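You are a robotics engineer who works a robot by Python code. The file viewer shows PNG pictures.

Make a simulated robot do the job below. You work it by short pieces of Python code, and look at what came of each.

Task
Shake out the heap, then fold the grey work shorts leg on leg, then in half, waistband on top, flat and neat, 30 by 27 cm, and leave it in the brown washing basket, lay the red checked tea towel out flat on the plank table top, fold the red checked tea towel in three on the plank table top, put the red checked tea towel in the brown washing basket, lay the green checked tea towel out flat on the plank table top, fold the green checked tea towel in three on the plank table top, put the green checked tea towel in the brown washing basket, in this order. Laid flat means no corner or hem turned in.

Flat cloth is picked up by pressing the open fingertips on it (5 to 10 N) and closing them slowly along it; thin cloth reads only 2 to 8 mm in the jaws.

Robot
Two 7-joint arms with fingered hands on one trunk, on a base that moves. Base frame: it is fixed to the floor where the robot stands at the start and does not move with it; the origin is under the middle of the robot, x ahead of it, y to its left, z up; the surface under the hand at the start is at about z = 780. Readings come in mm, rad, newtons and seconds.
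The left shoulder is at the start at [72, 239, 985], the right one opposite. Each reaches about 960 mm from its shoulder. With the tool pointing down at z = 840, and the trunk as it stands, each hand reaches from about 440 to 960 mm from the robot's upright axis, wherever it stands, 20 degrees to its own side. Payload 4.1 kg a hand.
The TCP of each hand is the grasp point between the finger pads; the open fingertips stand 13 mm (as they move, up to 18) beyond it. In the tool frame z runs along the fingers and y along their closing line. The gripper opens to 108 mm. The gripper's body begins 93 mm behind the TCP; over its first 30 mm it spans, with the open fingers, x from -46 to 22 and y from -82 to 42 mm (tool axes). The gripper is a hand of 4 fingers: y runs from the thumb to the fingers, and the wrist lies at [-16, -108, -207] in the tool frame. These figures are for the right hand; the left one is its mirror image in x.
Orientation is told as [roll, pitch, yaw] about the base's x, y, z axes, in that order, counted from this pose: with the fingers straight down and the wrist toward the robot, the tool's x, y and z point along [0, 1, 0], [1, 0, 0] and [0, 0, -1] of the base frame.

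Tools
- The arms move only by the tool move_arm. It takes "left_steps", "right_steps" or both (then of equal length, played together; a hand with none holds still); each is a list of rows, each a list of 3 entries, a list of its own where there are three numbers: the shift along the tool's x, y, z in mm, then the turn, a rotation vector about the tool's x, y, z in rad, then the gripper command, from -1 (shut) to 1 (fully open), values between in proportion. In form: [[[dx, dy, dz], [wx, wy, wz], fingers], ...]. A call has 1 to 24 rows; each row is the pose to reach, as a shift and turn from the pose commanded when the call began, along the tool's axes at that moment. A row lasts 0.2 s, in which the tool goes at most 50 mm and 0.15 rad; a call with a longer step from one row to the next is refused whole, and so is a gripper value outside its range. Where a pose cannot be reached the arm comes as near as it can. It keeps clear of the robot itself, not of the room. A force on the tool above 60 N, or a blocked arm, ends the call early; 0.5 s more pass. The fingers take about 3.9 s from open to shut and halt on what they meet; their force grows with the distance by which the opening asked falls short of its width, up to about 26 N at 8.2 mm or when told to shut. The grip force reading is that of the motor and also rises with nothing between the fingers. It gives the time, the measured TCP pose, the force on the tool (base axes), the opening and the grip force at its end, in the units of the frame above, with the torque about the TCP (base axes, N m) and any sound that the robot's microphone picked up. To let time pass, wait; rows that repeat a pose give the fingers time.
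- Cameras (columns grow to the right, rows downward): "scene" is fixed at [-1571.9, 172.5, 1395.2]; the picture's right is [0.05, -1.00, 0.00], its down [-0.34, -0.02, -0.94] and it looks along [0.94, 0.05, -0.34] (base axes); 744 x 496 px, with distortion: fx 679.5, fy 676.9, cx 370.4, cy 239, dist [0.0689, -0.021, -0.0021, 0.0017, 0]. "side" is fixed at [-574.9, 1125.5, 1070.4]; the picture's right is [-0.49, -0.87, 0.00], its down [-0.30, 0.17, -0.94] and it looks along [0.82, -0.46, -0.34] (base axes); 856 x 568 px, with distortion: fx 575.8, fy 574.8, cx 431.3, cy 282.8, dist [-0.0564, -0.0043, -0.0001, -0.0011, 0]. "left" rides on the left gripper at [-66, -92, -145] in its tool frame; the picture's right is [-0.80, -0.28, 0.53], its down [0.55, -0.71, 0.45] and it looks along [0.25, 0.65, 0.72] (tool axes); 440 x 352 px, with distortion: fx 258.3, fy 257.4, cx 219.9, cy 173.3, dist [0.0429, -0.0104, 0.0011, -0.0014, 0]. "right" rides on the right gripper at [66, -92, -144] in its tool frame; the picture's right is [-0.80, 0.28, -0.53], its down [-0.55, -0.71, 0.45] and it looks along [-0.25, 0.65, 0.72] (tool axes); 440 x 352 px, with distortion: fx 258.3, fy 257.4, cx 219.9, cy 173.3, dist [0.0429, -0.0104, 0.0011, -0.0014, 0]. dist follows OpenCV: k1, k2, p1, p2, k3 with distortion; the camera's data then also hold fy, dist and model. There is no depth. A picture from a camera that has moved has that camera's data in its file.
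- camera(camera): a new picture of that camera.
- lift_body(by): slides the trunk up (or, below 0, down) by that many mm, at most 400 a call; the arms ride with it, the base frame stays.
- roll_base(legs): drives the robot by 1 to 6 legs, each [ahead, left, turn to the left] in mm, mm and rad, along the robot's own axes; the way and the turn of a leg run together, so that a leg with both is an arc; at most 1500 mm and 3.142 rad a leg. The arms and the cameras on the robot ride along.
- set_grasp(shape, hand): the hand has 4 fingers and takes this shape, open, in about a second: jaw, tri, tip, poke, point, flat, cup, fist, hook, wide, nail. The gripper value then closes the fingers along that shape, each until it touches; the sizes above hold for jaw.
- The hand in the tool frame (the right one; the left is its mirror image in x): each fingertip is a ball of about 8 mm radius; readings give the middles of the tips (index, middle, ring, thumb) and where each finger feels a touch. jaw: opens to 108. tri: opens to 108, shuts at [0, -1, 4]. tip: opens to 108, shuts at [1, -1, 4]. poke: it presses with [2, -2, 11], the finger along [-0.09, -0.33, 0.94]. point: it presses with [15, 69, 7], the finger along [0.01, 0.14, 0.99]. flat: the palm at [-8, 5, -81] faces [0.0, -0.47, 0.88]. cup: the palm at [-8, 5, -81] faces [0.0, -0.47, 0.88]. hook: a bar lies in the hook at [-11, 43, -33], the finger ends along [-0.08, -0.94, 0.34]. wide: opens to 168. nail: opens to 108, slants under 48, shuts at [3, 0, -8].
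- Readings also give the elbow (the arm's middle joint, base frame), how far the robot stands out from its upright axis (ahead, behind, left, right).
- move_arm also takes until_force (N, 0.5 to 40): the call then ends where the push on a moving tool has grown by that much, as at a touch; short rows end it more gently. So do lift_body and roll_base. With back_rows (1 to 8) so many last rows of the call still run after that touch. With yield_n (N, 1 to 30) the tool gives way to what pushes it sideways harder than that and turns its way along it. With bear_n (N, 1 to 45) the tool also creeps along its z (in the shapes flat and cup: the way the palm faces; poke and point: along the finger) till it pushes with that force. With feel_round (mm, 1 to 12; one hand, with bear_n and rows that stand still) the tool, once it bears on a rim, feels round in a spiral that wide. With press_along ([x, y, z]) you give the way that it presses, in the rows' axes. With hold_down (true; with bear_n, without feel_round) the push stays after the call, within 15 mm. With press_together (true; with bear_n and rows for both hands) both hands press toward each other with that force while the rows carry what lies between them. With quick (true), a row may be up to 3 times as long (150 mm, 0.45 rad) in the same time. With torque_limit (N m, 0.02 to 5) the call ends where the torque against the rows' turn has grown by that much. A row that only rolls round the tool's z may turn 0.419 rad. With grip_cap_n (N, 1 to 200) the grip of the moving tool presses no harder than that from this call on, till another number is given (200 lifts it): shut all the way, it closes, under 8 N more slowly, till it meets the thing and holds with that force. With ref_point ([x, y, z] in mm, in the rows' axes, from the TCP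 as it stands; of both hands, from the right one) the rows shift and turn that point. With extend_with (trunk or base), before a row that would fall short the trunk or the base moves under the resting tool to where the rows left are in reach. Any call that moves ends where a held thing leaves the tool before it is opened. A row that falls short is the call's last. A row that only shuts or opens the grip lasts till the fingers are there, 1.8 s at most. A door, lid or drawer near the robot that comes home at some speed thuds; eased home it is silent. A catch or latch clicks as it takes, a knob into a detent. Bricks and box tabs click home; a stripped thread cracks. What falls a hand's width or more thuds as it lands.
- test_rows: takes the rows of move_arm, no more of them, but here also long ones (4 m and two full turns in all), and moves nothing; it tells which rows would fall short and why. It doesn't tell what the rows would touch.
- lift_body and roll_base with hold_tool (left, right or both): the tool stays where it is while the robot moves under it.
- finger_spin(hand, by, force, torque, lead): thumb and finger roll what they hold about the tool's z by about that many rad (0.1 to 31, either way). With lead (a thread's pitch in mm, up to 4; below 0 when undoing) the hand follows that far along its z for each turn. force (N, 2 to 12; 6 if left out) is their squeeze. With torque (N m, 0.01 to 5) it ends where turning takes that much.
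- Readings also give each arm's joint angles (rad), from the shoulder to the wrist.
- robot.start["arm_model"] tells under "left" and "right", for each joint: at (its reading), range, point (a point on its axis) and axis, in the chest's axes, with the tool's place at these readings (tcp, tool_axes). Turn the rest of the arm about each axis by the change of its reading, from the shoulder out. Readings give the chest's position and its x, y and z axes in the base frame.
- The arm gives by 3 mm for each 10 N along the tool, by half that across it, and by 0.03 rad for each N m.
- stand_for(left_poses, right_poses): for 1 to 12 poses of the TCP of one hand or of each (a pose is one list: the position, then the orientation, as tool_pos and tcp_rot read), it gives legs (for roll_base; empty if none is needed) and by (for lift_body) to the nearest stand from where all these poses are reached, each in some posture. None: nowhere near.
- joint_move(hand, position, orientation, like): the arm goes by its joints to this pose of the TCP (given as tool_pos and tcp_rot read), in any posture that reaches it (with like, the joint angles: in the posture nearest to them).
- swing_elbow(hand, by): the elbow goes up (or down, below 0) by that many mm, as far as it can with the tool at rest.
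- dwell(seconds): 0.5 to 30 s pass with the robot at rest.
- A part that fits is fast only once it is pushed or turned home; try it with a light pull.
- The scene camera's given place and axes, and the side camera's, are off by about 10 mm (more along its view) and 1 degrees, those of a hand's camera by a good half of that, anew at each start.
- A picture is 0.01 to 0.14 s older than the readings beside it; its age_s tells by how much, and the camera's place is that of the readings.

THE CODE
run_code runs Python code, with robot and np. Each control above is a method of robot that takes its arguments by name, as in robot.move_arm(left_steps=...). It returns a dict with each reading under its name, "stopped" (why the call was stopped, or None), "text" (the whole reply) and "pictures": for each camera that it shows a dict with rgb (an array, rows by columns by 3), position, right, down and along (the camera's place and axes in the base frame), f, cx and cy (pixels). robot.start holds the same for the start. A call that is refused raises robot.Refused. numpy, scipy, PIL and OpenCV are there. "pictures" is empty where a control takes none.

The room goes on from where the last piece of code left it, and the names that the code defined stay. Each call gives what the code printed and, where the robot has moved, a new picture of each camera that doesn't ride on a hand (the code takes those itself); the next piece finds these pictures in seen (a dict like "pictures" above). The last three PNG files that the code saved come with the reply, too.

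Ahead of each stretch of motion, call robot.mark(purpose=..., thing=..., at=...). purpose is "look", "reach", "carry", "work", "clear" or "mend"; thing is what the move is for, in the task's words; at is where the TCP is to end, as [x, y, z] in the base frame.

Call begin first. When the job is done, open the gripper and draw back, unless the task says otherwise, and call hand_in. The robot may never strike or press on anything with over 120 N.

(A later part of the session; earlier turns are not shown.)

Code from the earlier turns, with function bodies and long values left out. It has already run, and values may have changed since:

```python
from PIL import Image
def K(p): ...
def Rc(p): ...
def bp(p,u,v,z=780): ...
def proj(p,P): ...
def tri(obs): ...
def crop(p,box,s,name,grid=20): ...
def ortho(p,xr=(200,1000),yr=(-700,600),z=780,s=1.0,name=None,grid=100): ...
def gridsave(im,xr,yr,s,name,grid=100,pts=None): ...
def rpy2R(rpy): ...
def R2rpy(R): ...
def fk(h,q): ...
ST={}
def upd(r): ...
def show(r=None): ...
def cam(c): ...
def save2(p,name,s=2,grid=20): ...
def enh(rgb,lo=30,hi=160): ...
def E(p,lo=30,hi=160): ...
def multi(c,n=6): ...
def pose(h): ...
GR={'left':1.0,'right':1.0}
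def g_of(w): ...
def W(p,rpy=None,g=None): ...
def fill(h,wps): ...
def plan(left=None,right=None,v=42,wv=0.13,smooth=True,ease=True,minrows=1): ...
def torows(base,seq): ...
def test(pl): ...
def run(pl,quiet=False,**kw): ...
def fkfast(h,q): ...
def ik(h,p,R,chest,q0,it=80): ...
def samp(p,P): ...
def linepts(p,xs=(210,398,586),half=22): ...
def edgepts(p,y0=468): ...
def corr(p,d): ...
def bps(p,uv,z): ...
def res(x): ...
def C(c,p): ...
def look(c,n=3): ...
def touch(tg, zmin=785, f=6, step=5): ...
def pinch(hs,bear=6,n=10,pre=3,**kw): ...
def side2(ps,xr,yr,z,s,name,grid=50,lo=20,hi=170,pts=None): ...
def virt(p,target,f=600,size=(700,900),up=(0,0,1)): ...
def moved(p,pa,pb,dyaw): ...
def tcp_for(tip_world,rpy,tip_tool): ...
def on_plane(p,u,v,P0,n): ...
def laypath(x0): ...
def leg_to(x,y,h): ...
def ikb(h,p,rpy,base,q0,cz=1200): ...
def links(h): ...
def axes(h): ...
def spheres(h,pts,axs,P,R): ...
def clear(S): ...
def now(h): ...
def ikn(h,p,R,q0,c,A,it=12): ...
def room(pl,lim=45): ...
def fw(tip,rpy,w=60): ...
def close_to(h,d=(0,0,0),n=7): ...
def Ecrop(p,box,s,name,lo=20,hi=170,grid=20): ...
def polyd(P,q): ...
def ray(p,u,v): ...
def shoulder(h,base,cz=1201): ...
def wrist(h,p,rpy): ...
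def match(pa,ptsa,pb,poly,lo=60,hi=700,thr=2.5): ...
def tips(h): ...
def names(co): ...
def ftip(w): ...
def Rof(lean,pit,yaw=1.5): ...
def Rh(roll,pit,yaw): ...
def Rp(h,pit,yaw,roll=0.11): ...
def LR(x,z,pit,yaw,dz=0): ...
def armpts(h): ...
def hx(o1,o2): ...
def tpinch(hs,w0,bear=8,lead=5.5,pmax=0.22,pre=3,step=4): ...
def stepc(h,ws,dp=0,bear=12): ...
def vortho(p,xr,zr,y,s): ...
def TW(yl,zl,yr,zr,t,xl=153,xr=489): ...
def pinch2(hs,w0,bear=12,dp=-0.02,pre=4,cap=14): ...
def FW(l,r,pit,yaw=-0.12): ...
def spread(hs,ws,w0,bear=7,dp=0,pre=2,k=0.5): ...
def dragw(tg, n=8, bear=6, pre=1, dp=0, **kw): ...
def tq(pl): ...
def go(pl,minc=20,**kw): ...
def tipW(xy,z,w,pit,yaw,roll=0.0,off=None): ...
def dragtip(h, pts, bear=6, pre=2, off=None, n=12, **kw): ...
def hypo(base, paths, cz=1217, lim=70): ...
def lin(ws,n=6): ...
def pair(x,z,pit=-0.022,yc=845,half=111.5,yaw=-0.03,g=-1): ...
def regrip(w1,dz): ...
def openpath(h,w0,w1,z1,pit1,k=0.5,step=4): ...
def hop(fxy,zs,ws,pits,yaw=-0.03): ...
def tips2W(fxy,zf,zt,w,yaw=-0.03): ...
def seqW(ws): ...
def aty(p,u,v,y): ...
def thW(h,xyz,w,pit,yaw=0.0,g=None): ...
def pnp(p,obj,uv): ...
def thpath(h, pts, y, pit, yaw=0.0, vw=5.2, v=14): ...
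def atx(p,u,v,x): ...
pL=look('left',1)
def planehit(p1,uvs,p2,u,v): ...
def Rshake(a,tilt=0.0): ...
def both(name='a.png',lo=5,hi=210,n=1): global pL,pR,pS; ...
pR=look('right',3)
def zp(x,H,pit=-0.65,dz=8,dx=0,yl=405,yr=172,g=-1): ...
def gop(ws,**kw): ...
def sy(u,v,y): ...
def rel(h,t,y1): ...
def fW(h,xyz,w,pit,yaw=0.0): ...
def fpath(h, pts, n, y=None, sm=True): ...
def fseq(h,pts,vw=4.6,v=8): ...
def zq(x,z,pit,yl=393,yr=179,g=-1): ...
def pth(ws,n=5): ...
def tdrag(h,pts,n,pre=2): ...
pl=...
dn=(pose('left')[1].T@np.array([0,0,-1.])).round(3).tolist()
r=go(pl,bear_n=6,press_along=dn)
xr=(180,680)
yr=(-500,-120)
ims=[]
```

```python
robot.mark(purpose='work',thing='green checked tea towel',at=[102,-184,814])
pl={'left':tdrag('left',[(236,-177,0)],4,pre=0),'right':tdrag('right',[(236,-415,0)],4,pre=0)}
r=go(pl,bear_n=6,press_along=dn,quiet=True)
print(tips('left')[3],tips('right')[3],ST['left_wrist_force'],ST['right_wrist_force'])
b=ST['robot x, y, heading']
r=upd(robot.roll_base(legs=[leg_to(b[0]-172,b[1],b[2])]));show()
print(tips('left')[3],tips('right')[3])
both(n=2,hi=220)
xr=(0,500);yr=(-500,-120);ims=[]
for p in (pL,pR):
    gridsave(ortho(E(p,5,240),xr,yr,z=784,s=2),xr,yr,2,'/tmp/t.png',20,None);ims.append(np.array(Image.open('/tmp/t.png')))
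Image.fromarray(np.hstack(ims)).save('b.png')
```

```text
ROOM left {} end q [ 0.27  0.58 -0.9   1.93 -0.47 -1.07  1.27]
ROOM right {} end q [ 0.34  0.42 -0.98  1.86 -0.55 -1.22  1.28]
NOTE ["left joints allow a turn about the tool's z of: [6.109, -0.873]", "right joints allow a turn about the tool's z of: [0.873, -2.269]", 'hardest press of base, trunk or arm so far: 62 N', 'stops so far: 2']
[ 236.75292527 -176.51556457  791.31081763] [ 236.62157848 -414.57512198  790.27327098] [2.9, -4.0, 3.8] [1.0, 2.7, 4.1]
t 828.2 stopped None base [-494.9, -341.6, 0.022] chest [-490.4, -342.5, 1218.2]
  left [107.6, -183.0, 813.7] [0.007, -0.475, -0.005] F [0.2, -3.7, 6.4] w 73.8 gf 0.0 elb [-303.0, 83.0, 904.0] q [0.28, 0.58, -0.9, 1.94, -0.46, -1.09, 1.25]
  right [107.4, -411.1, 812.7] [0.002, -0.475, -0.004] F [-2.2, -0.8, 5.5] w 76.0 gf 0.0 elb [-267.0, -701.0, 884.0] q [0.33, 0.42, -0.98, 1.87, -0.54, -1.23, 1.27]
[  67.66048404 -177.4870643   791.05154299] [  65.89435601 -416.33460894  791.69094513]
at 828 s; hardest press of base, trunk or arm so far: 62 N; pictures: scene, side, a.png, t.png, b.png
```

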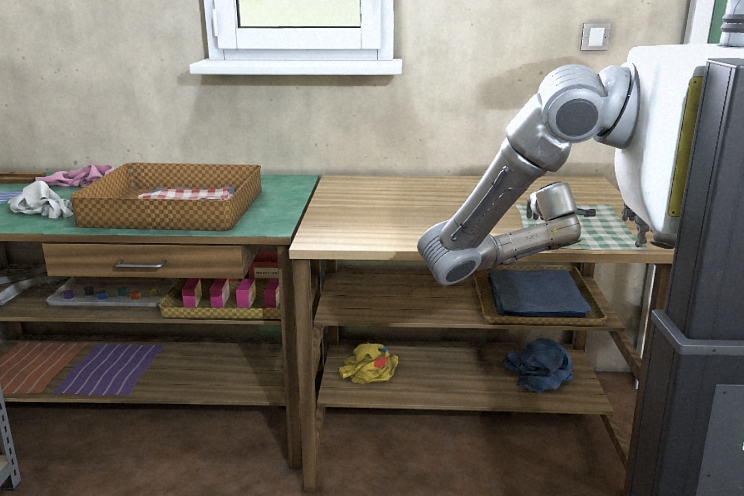

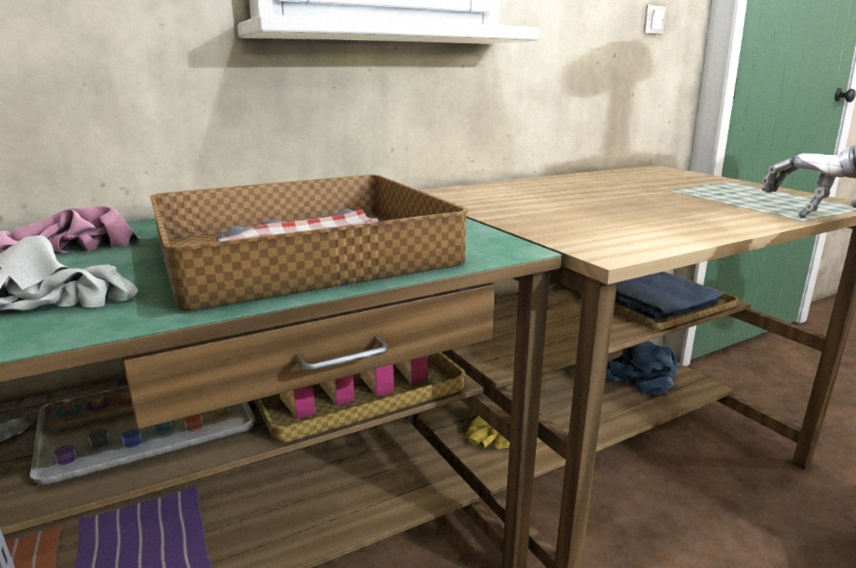

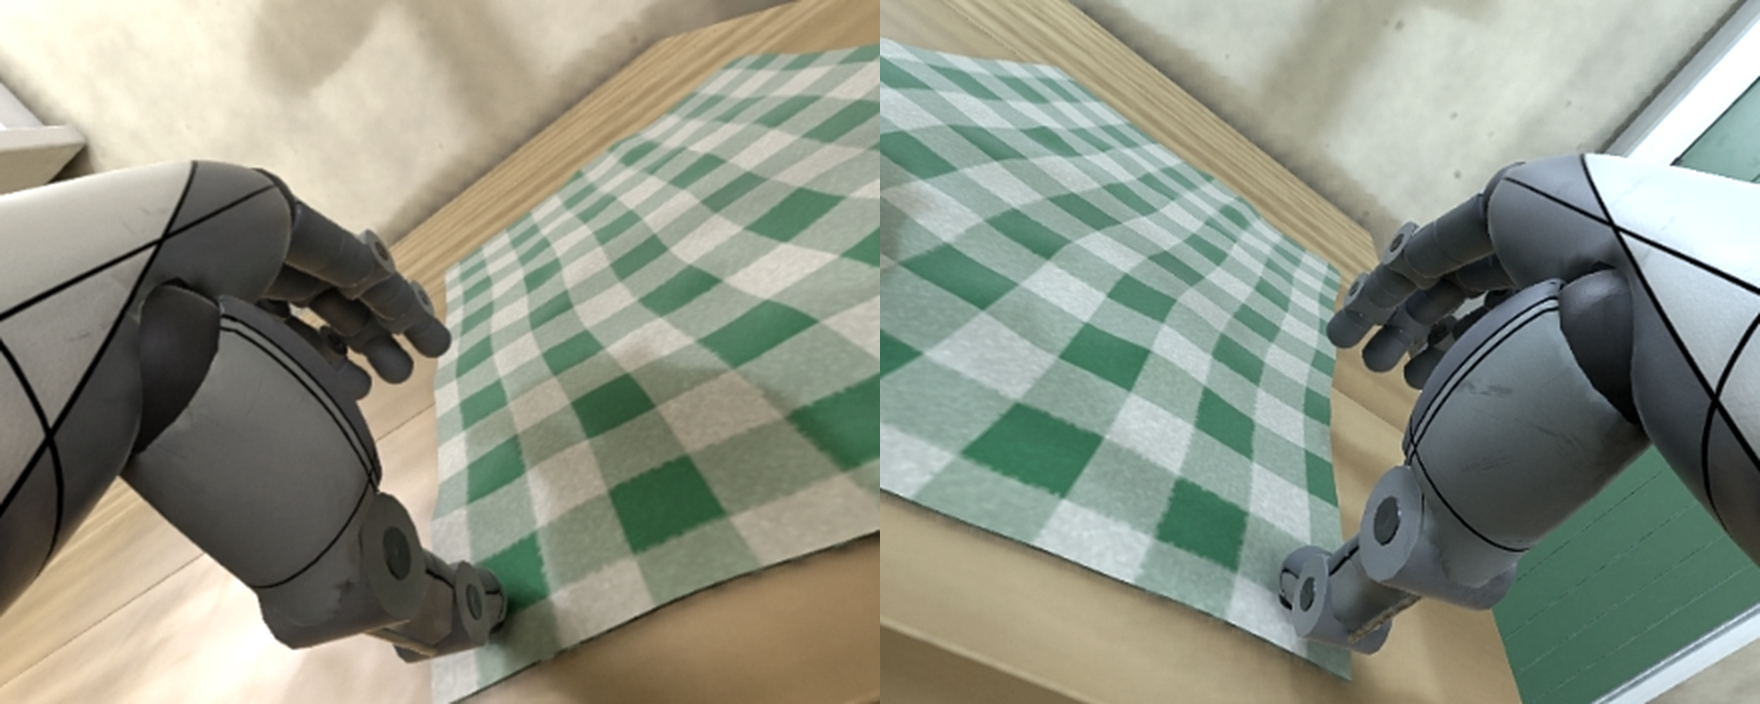

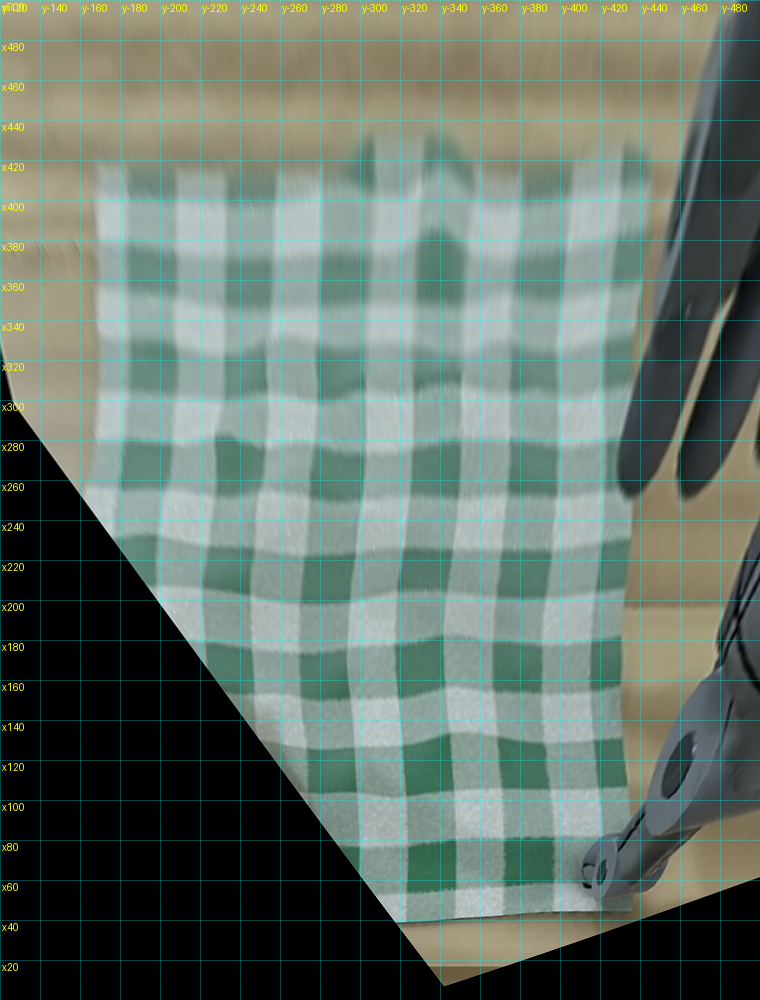

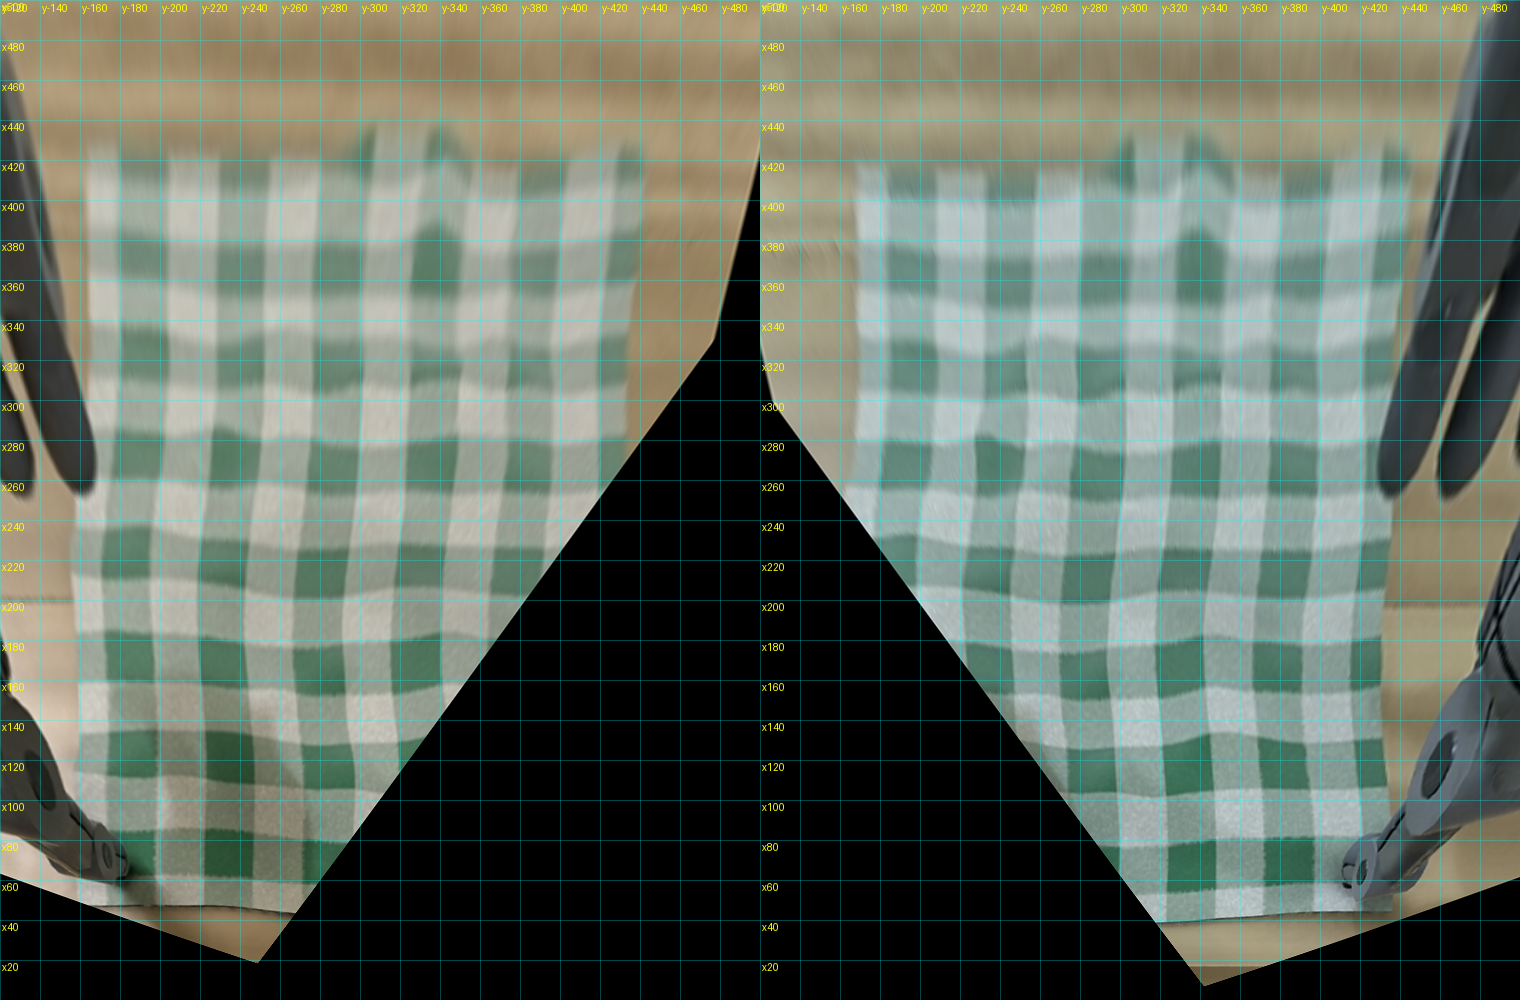

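```python
robot.mark(purpose='clear',thing='green checked tea towel',at=[70,-188,915])
pl=plan(left=[thW('left',[62,-178,825],80,-0.48),thW('left',[22,-180,885],92,-0.5)],right=[thW('right',[61,-416,825],80,-0.48),thW('right',[22,-414,885],92,-0.5)],v=20)
r=go(pl,quiet=True)
upd(robot.dwell(seconds=2));show()
both(n=3,hi=230)
xr=(0,500);yr=(-500,-120);ims=[]
for p in (pL,pR):
    gridsave(ortho(E(p,5,240),xr,yr,z=784,s=2),xr,yr,2,'/tmp/t.png',20,None);ims.append(np.array(Image.open('/tmp/t.png')))
Image.fromarray(np.hstack(ims)).save('b.png')
Ecrop(look('side',5),(655,165,856,235),8,'c.png',5,250)
```

```text
ROOM left {} end q [ 0.31  0.62 -0.88  2.25 -0.38 -1.36  1.14]
ROOM right {} end q [ 0.38  0.4  -0.97  2.16 -0.49 -1.5   1.11]
NOTE ["left joints allow a turn about the tool's z of: [5.76, -0.698]", "right joints allow a turn about the tool's z of: [0.698, -5.934]", 'hardest press of base, trunk or arm so far: 62 N', 'stops so far: 2']
t 832.6 stopped None base [-495.0, -341.6, 0.022] chest [-488.8, -342.3, 1217.8]
  left [68.9, -186.5, 912.7] [-0.004, -0.499, -0.002] F [1.5, -1.0, -1.3] w 92.4 gf 0.1 elb [-290.0, 95.0, 916.0] q [0.31, 0.62, -0.88, 2.26, -0.38, -1.36, 1.13]
  right [68.2, -408.3, 913.4] [-0.005, -0.501, 0.002] F [0.6, 1.3, -1.5] w 91.4 gf 0.1 elb [-250.0, -696.0, 890.0] q [0.38, 0.41, -0.97, 2.17, -0.5, -1.51, 1.11]
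at 833 s; hardest press of base, trunk or arm so far: 62 N; pictures: scene, side, t.png, b.png, c.png
```

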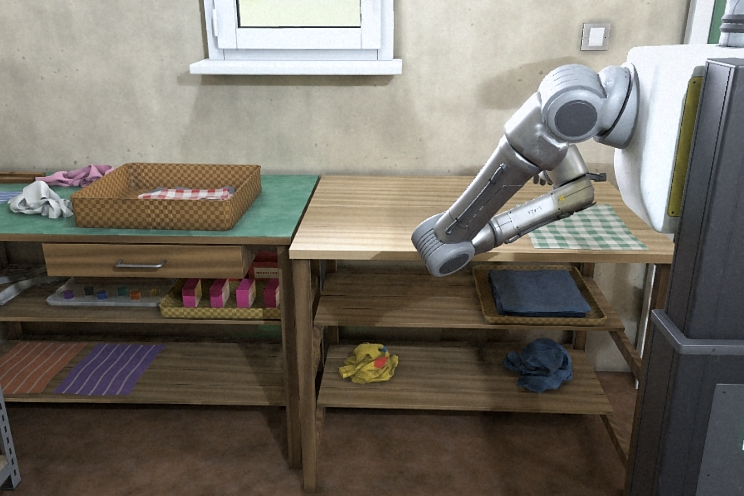

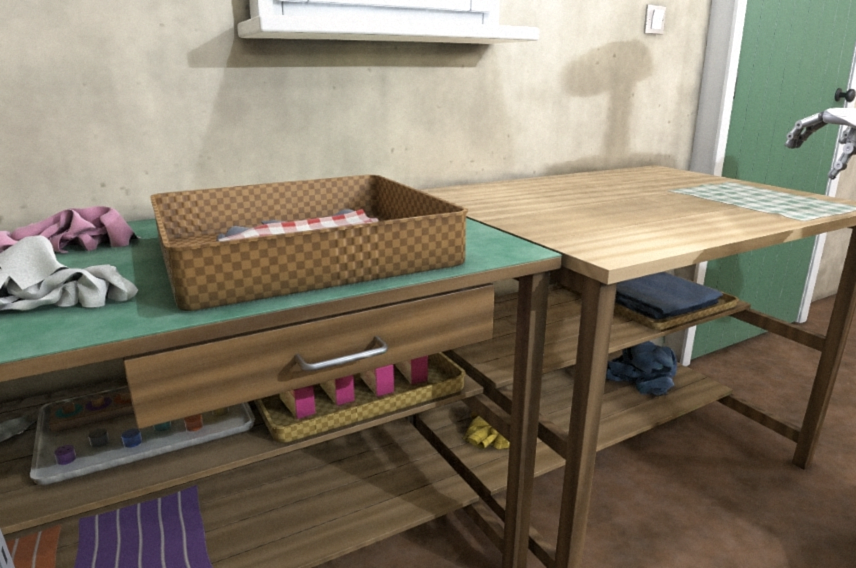

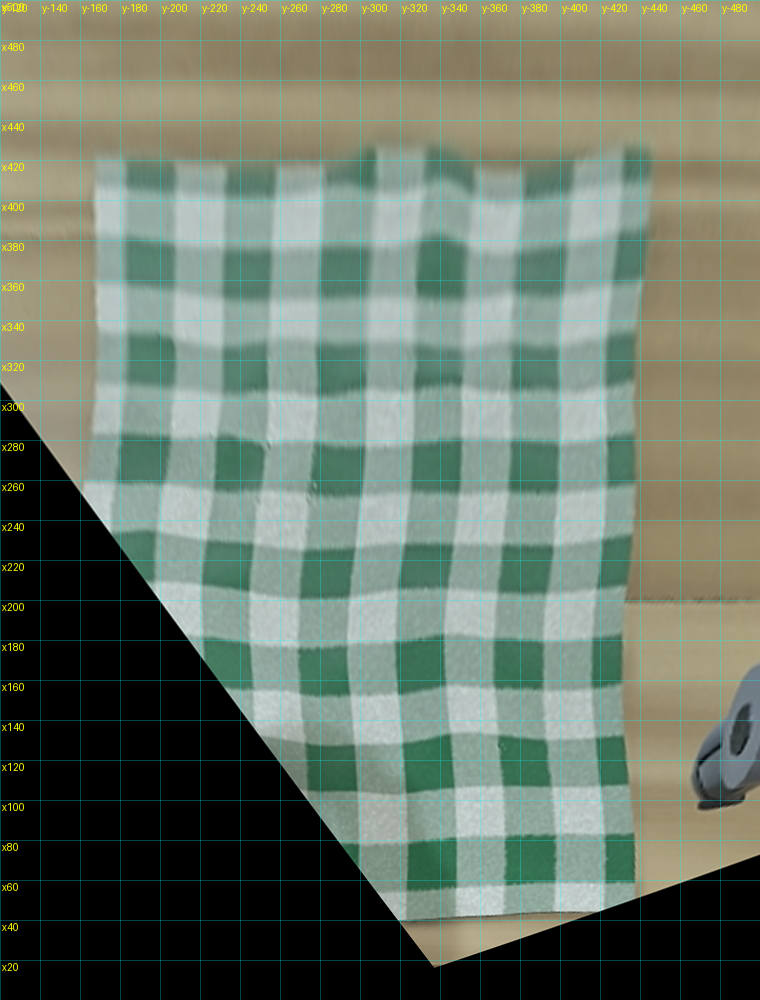

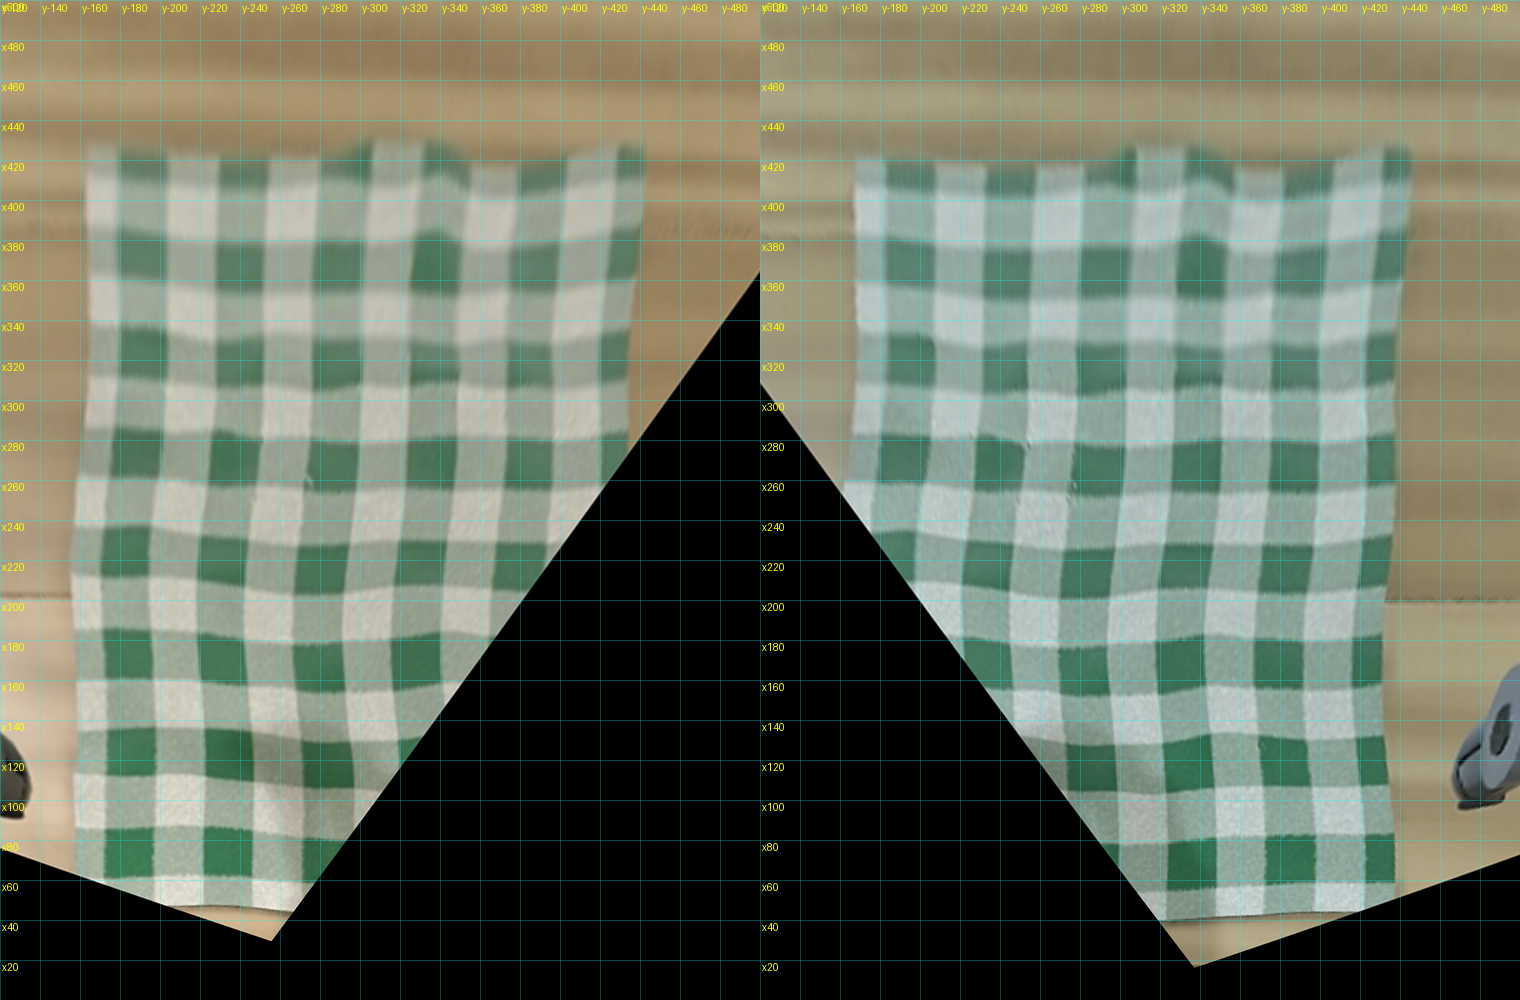

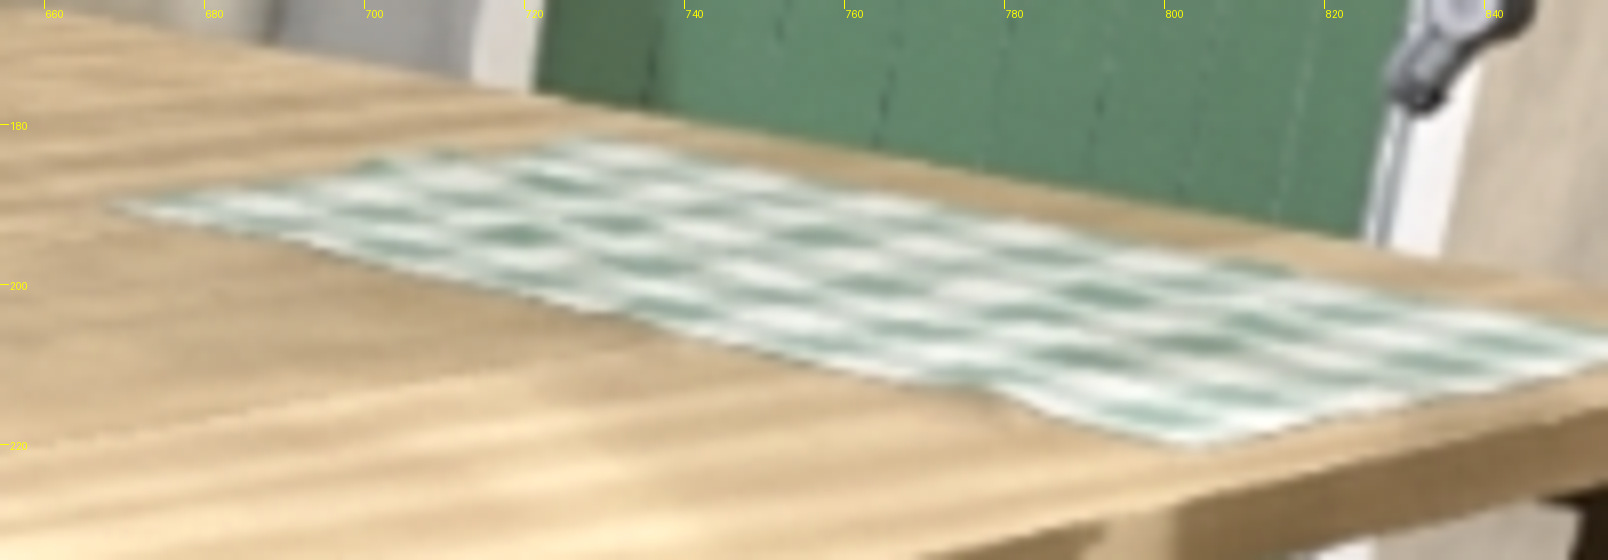

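```python
def seqp(y): return [fW('left',[72,y,800],92,-0.62),fW('left',[31,y,790],92,-0.88),fW('left',[29,y,790],44,-1.15),fW('left',[21,y,812],10,-1.15),W([40,y,900],[0,-0.8,0],-1),W([55,y,1022],[0,-0.65,0],-1)]
pl=plan(left=seqp(-184),right=seqp(-412),v=40,wv=0.13);print(len(pl['left']),tq(pl),room(pl))
```

```text
ROOM left {} end q [ 0.31  0.46 -0.71  2.44 -0.42 -1.48  0.85]
ROOM right {} end q [ 0.4   0.27 -0.86  2.33 -0.6  -1.6   0.85]
16 (True, 'TEST 16 rows: every row is in reach') 60
at 833 s; hardest press of base, trunk or arm so far: 62 N; pictures: scene, side
```

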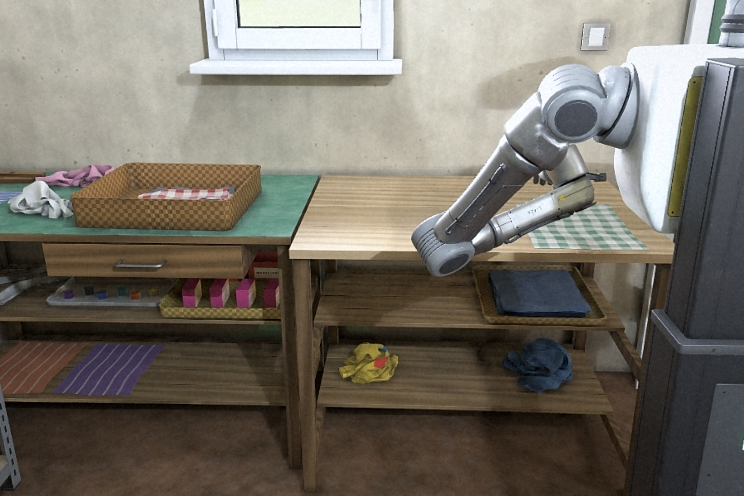

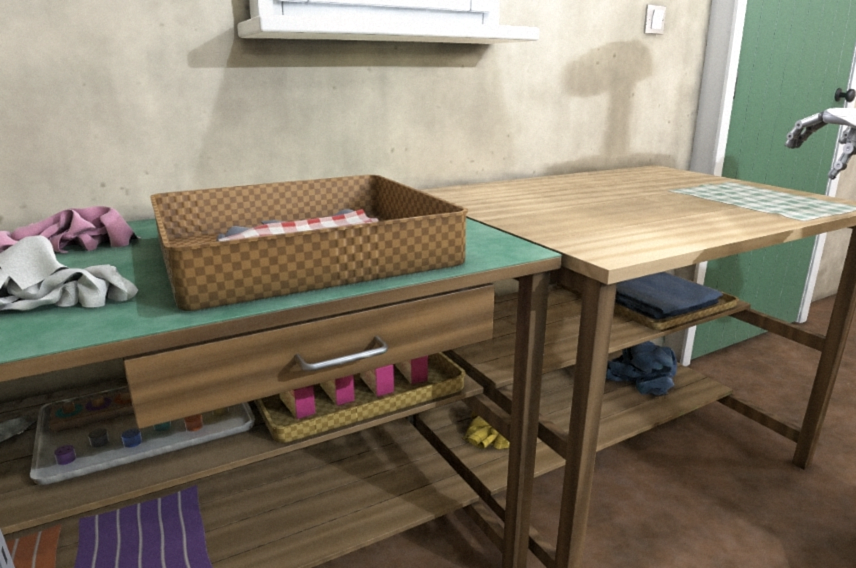

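```python
robot.mark(purpose='reach',thing='green checked tea towel',at=[12,-184,800])
pl=plan(left=[fW('left',[82,-185,865],92,-0.6),fW('left',[75,-185,803],92,-0.62)],right=[fW('right',[80,-412,865],92,-0.6),fW('right',[72,-412,803],92,-0.62)],v=24)
r=go(pl,quiet=True)
if r and not r['stopped']:
    r=touch({'left':None,'right':None},zmin=pose('left')[0][2]-16,f=5,step=4)
    print(tips('left'),tips('right'))
    pl={h:fpath(h,[(31,None,92,-0.88)],8) for h in ('left','right')}
    for h in pl:
        p,R=pose(h);pl[h]=[(p,R,GR[h])]*2+pl[h]
    dn=(pose('left')[1].T@np.array([0,0,-1.])).round(3).tolist()
    r=go(pl,bear_n=5,press_along=dn)
    print(tips('left'),tips('right'))
both(n=1,hi=220)
```

```text
ROOM left {} end q [ 0.05  0.59 -0.95  1.91 -0.91 -0.96  1.5 ]
ROOM right {} end q [ 0.16  0.46 -1.11  1.86 -0.93 -1.18  1.51]
NOTE ["left joints allow a turn about the tool's z of: [2.443, -0.873]", "right joints allow a turn about the tool's z of: [1.047, -2.793]", 'hardest press of base, trunk or arm so far: 62 N', 'stops so far: 2']
t 836.6 stopped None base [-495.0, -341.6, 0.022] chest [-490.3, -342.5, 1218.8]
  left [29.1, -184.1, 760.1] [0.002, -0.62, 0.0] F [2.9, -1.6, 4.0] w 92.8 gf 0.2 elb [-394.0, 87.0, 886.0] q [0.04, 0.58, -0.95, 1.87, -0.95, -0.94, 1.55]
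  right [25.8, -411.3, 760.1] [0.009, -0.618, -0.009] F [-0.9, 1.1, 3.1] w 91.8 gf 0.0 elb [-343.0, -720.0, 869.0] q [0.14, 0.45, -1.1, 1.82, -0.96, -1.15, 1.56]
NOTE ["left joints allow a turn about the tool's z of: [2.443, -0.873]", "right joints allow a turn about the tool's z of: [1.047, -2.618]", 'hardest press of base, trunk or arm so far: 62 N', 'stops so far: 2']
[[  75.77873876 -192.4925832   788.85760587]
 [  74.79256867 -174.1934198   788.69001288]
 [  72.62170942 -156.100856    791.73081953]
 [ -12.50830838 -178.4936112   726.47743201]] [[  72.18645912 -402.48238846  788.33483907]
 [  72.05924704 -420.78214354  788.28210456]
 [  69.91596248 -439.29885443  791.58024785]
 [ -16.02963948 -416.99562233  726.53050273]]
ROOM left {'table': (43, 'palm', 0)} end q [-0.04  0.59 -0.97  1.7  -1.48 -0.94  2.  ]
ROOM right {} end q [ 0.1   0.46 -1.18  1.65 -1.38 -1.17  1.89]
t 839.1 stopped None base [-495.0, -341.6, 0.022] chest [-490.7, -342.4, 1218.7]
  left [-5.8, -184.1, 749.3] [0.005, -0.883, 0.002] F [2.1, -1.1, 4.7] w 93.0 gf 0.1 elb [-427.0, 87.0, 885.0] q [-0.04, 0.58, -0.97, 1.7, -1.49, -0.95, 1.99]
  right [-5.4, -412.2, 748.8] [-0.002, -0.883, 0.002] F [2.8, 2.0, 4.9] w 92.7 gf 0.0 elb [-367.0, -725.0, 867.0] q [0.09, 0.47, -1.17, 1.65, -1.39, -1.17, 1.9]
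NOTE ["left joints allow a turn about the tool's z of: [5.061, -1.222]", "right joints allow a turn about the tool's z of: [1.222, -3.84]", 'hardest press of base, trunk or arm so far: 62 N', 'stops so far: 2']
[[  31.82271651 -192.00417051  788.54927121]
 [  30.84573107 -174.11031243  788.80489256]
 [  27.88089251 -156.03493212  791.21120906]
 [ -37.26060974 -178.54698014  706.02698294]] [[  31.95370538 -402.9330925   788.11265851]
 [  31.88476171 -421.23303039  788.19937698]
 [  28.99303311 -439.73081384  790.99399913]
 [ -36.9656797  -418.36933145  705.50315006]]
at 839 s; hardest press of base, trunk or arm so far: 62 N; pictures: scene, side, a.png
```

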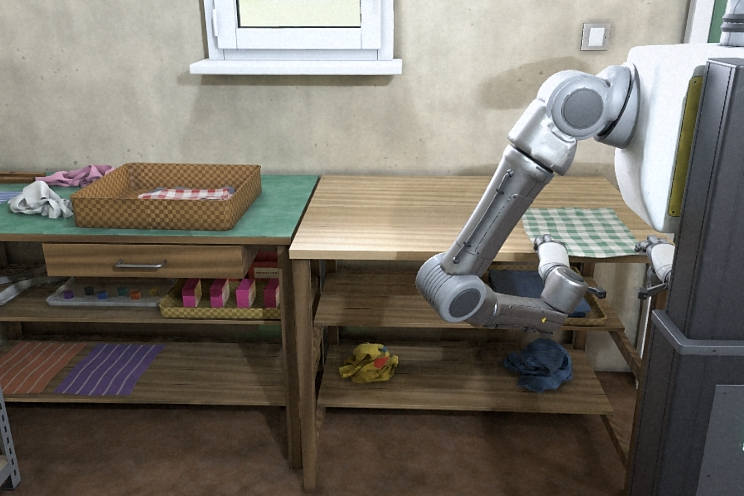

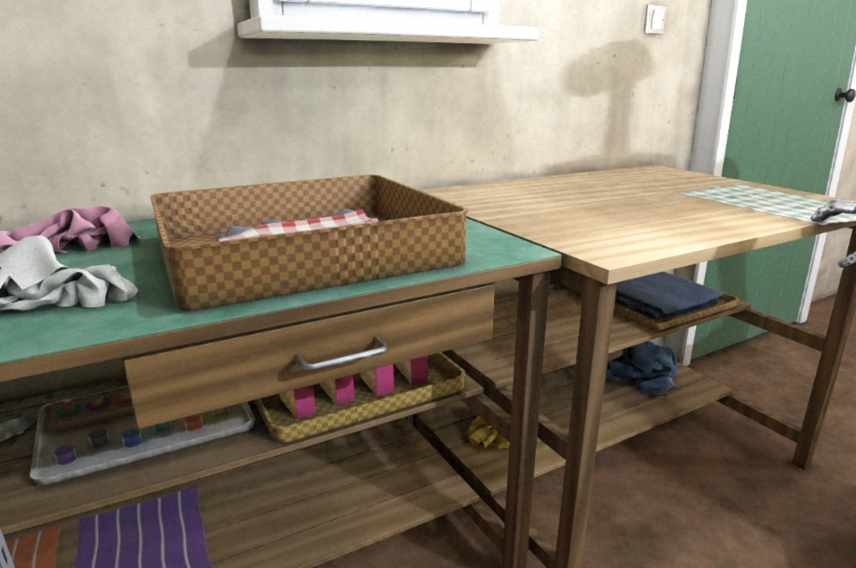

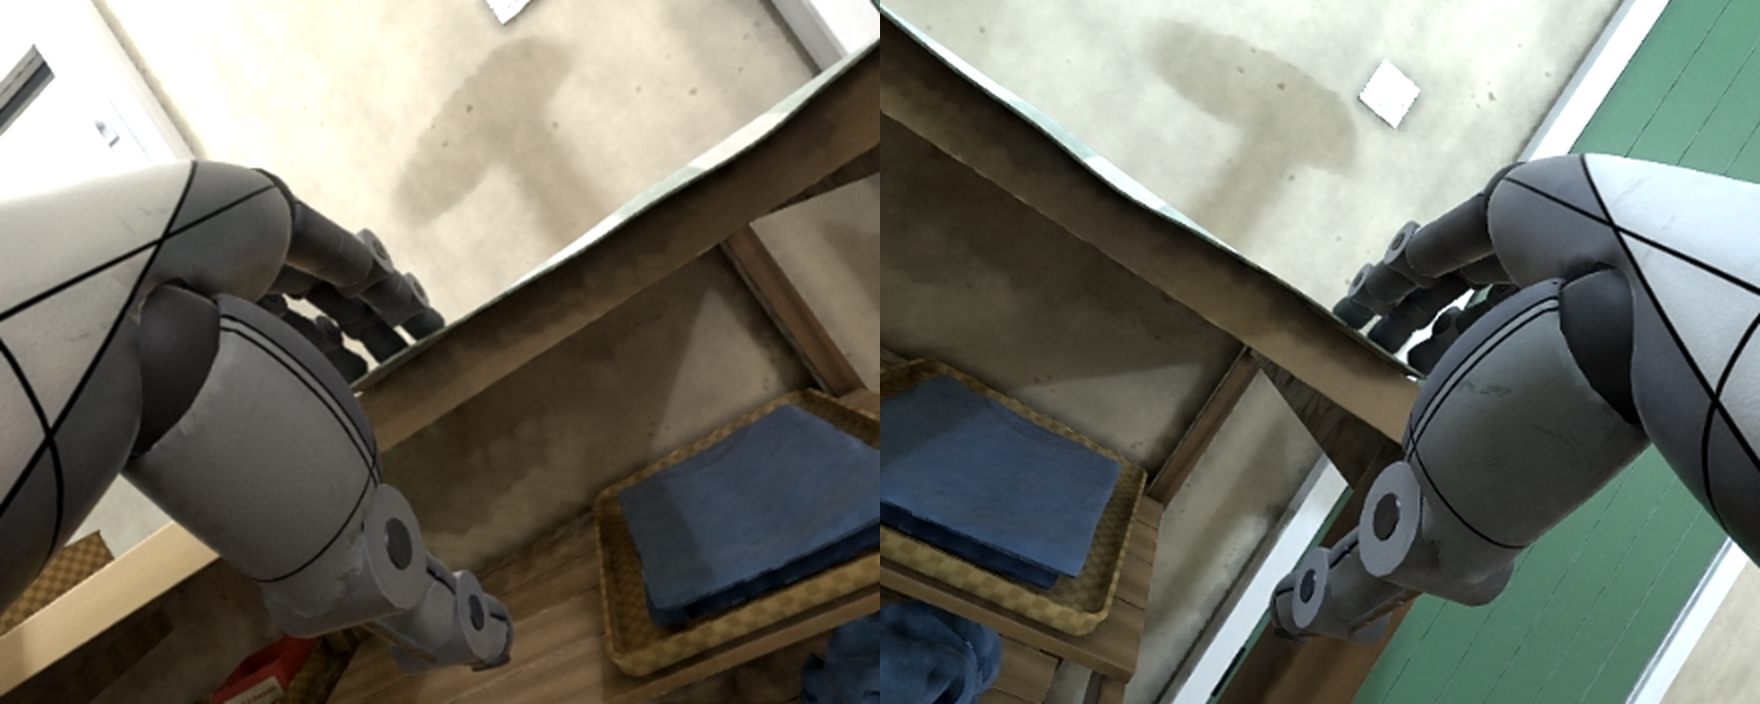

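```python
pl={h:fseq(h,[(27,0,70,-1.02),(26,0,44,-1.15),(26,1,32,-1.15),(22,12,18,-1.15),(22,24,10,-1.15)]) for h in ('left','right')}
r=go(pl)
print(tips('left'),tips('right'))
both(n=1,hi=200)
```

```text
ROOM left {} end q [ 0.03  0.6  -0.97  1.65 -1.72 -1.07  2.18]
ROOM right {} end q [ 0.16  0.47 -1.17  1.59 -1.6  -1.26  2.03]
t 843.3 stopped None base [-495.0, -341.6, 0.022] chest [-489.9, -342.4, 1218.6]
  left [13.2, -184.2, 802.1] [-0.003, -1.15, 0.0] F [1.7, 0.4, -0.3] w 11.1 gf 0.1 elb [-402.0, 92.0, 889.0] q [0.02, 0.6, -0.97, 1.66, -1.72, -1.07, 2.18]
  right [13.0, -412.0, 800.0] [-0.005, -1.148, 0.009] F [1.0, 3.0, -1.1] w 11.1 gf 0.1 elb [-344.0, -726.0, 871.0] q [0.15, 0.47, -1.17, 1.59, -1.62, -1.25, 2.03]
NOTE ["left joints allow a turn about the tool's z of: [4.887, -2.094]", "right joints allow a turn about the tool's z of: [1.92, -4.712]", 'hardest press of base, trunk or arm so far: 62 N', 'stops so far: 2']
[[  21.69950855 -193.21105948  812.10045806]
 [  21.92279621 -173.91264633  811.23362911]
 [  18.74055144 -156.29982555  814.5202478 ]
 [  10.52537501 -183.90960134  788.28761245]] [[  20.46077626 -404.1521335   807.13847386]
 [  21.25736126 -422.3464737   808.27927938]
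 [  17.55778772 -439.45774875  810.89029864]
 [   9.6847223  -411.73933025  788.00287597]]
at 844 s; hardest press of base, trunk or arm so far: 62 N; pictures: scene, side, a.png
```

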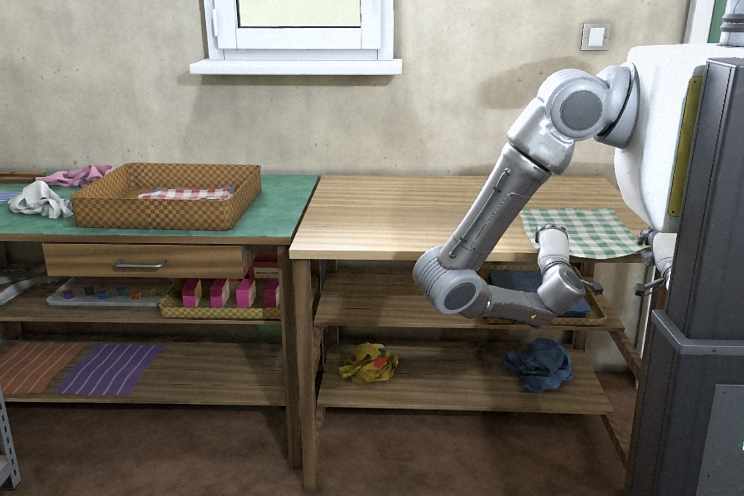

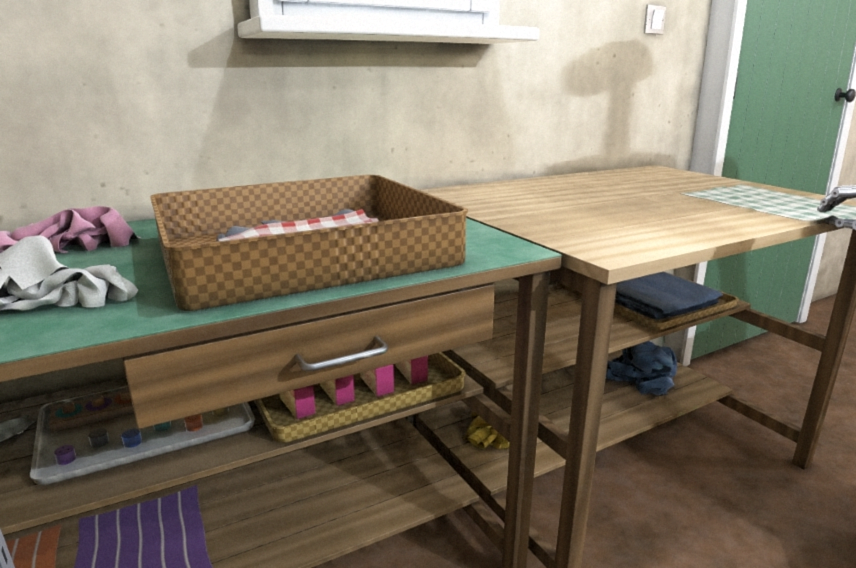

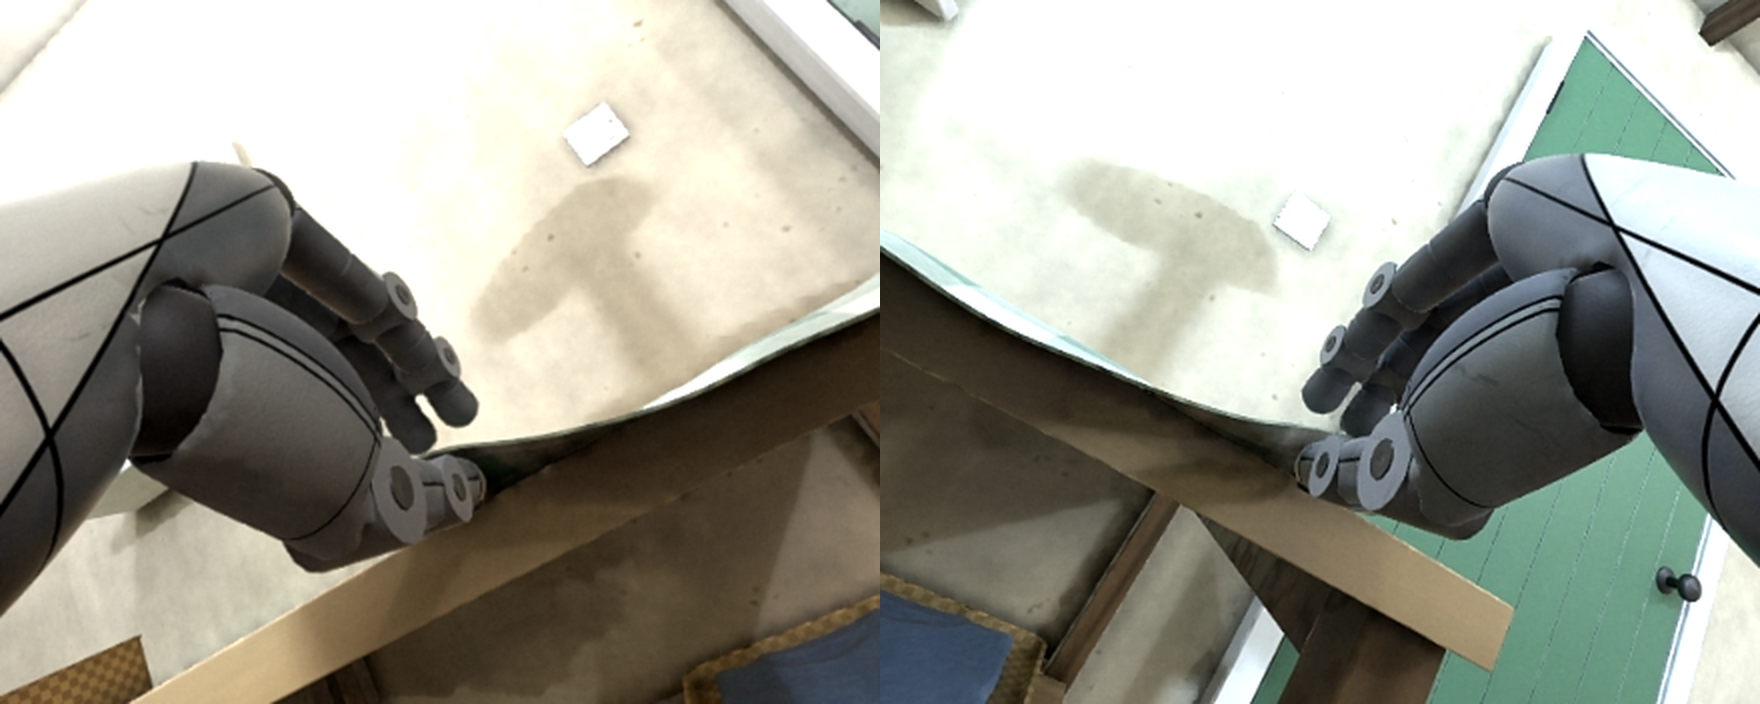

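```python
pl={}
for h in ('left','right'):
    p,R=pose(h);pl[h]=[(p+np.array(d,float),R,g_of(w)) for d,w in [((3,0,3),10),((7,0,5),10),((7,0,4),5),((7,0,3),0),((7,0,3),0),((7,0,3),0),((7,0,3),0)]]
r=run(pl,quiet=True,grip_cap_n=14);print(ST['left_grip_width'],ST['right_grip_width'],ST['left_grip_force'],ST['right_grip_force'])
robot.mark(purpose='work',thing='green checked tea towel',at=[60,-184,1022])
def zg(x,H,pit=-0.65,dz=0,dx=0,yl=-184,yr=-412,g=-1): return zp(x,H,pit,dz,dx,yl,yr,g)
r=gop([zg(28,45,-1.02),zg(45,100,-0.82)],v=18,wv=0.08)
both(n=1,hi=200)
```

```text
NOTE ["left joints allow a turn about the tool's z of: [4.887, -2.094]", "right joints allow a turn about the tool's z of: [1.92, -4.712]", 'hardest press of base, trunk or arm so far: 62 N', 'stops so far: 2']
0.0 3.8 13.8 13.6
ROOM left {} end q [ 0.05  0.58 -0.86  2.07 -0.99 -0.97  1.42]
ROOM right {} end q [ 0.17  0.44 -1.03  2.   -1.03 -1.18  1.39]
t 847.5 stopped None base [-495.0, -341.6, 0.022] chest [-489.7, -342.4, 1217.9]
  left [45.1, -183.8, 881.8] [-0.002, -0.819, -0.002] F [2.9, -1.5, -1.1] w 0.0 gf 13.5 elb [-384.0, 91.0, 889.0] q [0.06, 0.59, -0.87, 2.08, -0.99, -0.99, 1.43]
  right [45.2, -412.1, 881.6] [-0.005, -0.817, 0.002] F [1.1, 0.2, -1.6] w 2.0 gf 14.0 elb [-324.0, -720.0, 872.0] q [0.19, 0.45, -1.04, 2.01, -1.02, -1.2, 1.4]
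NOTE ["left joints allow a turn about the tool's z of: [5.411, -0.873]", "right joints allow a turn about the tool's z of: [0.873, -3.491]", 'hardest press of base, trunk or arm so far: 62 N', 'stops so far: 2']
at 848 s; hardest press of base, trunk or arm so far: 62 N; pictures: scene, side, a.png
```

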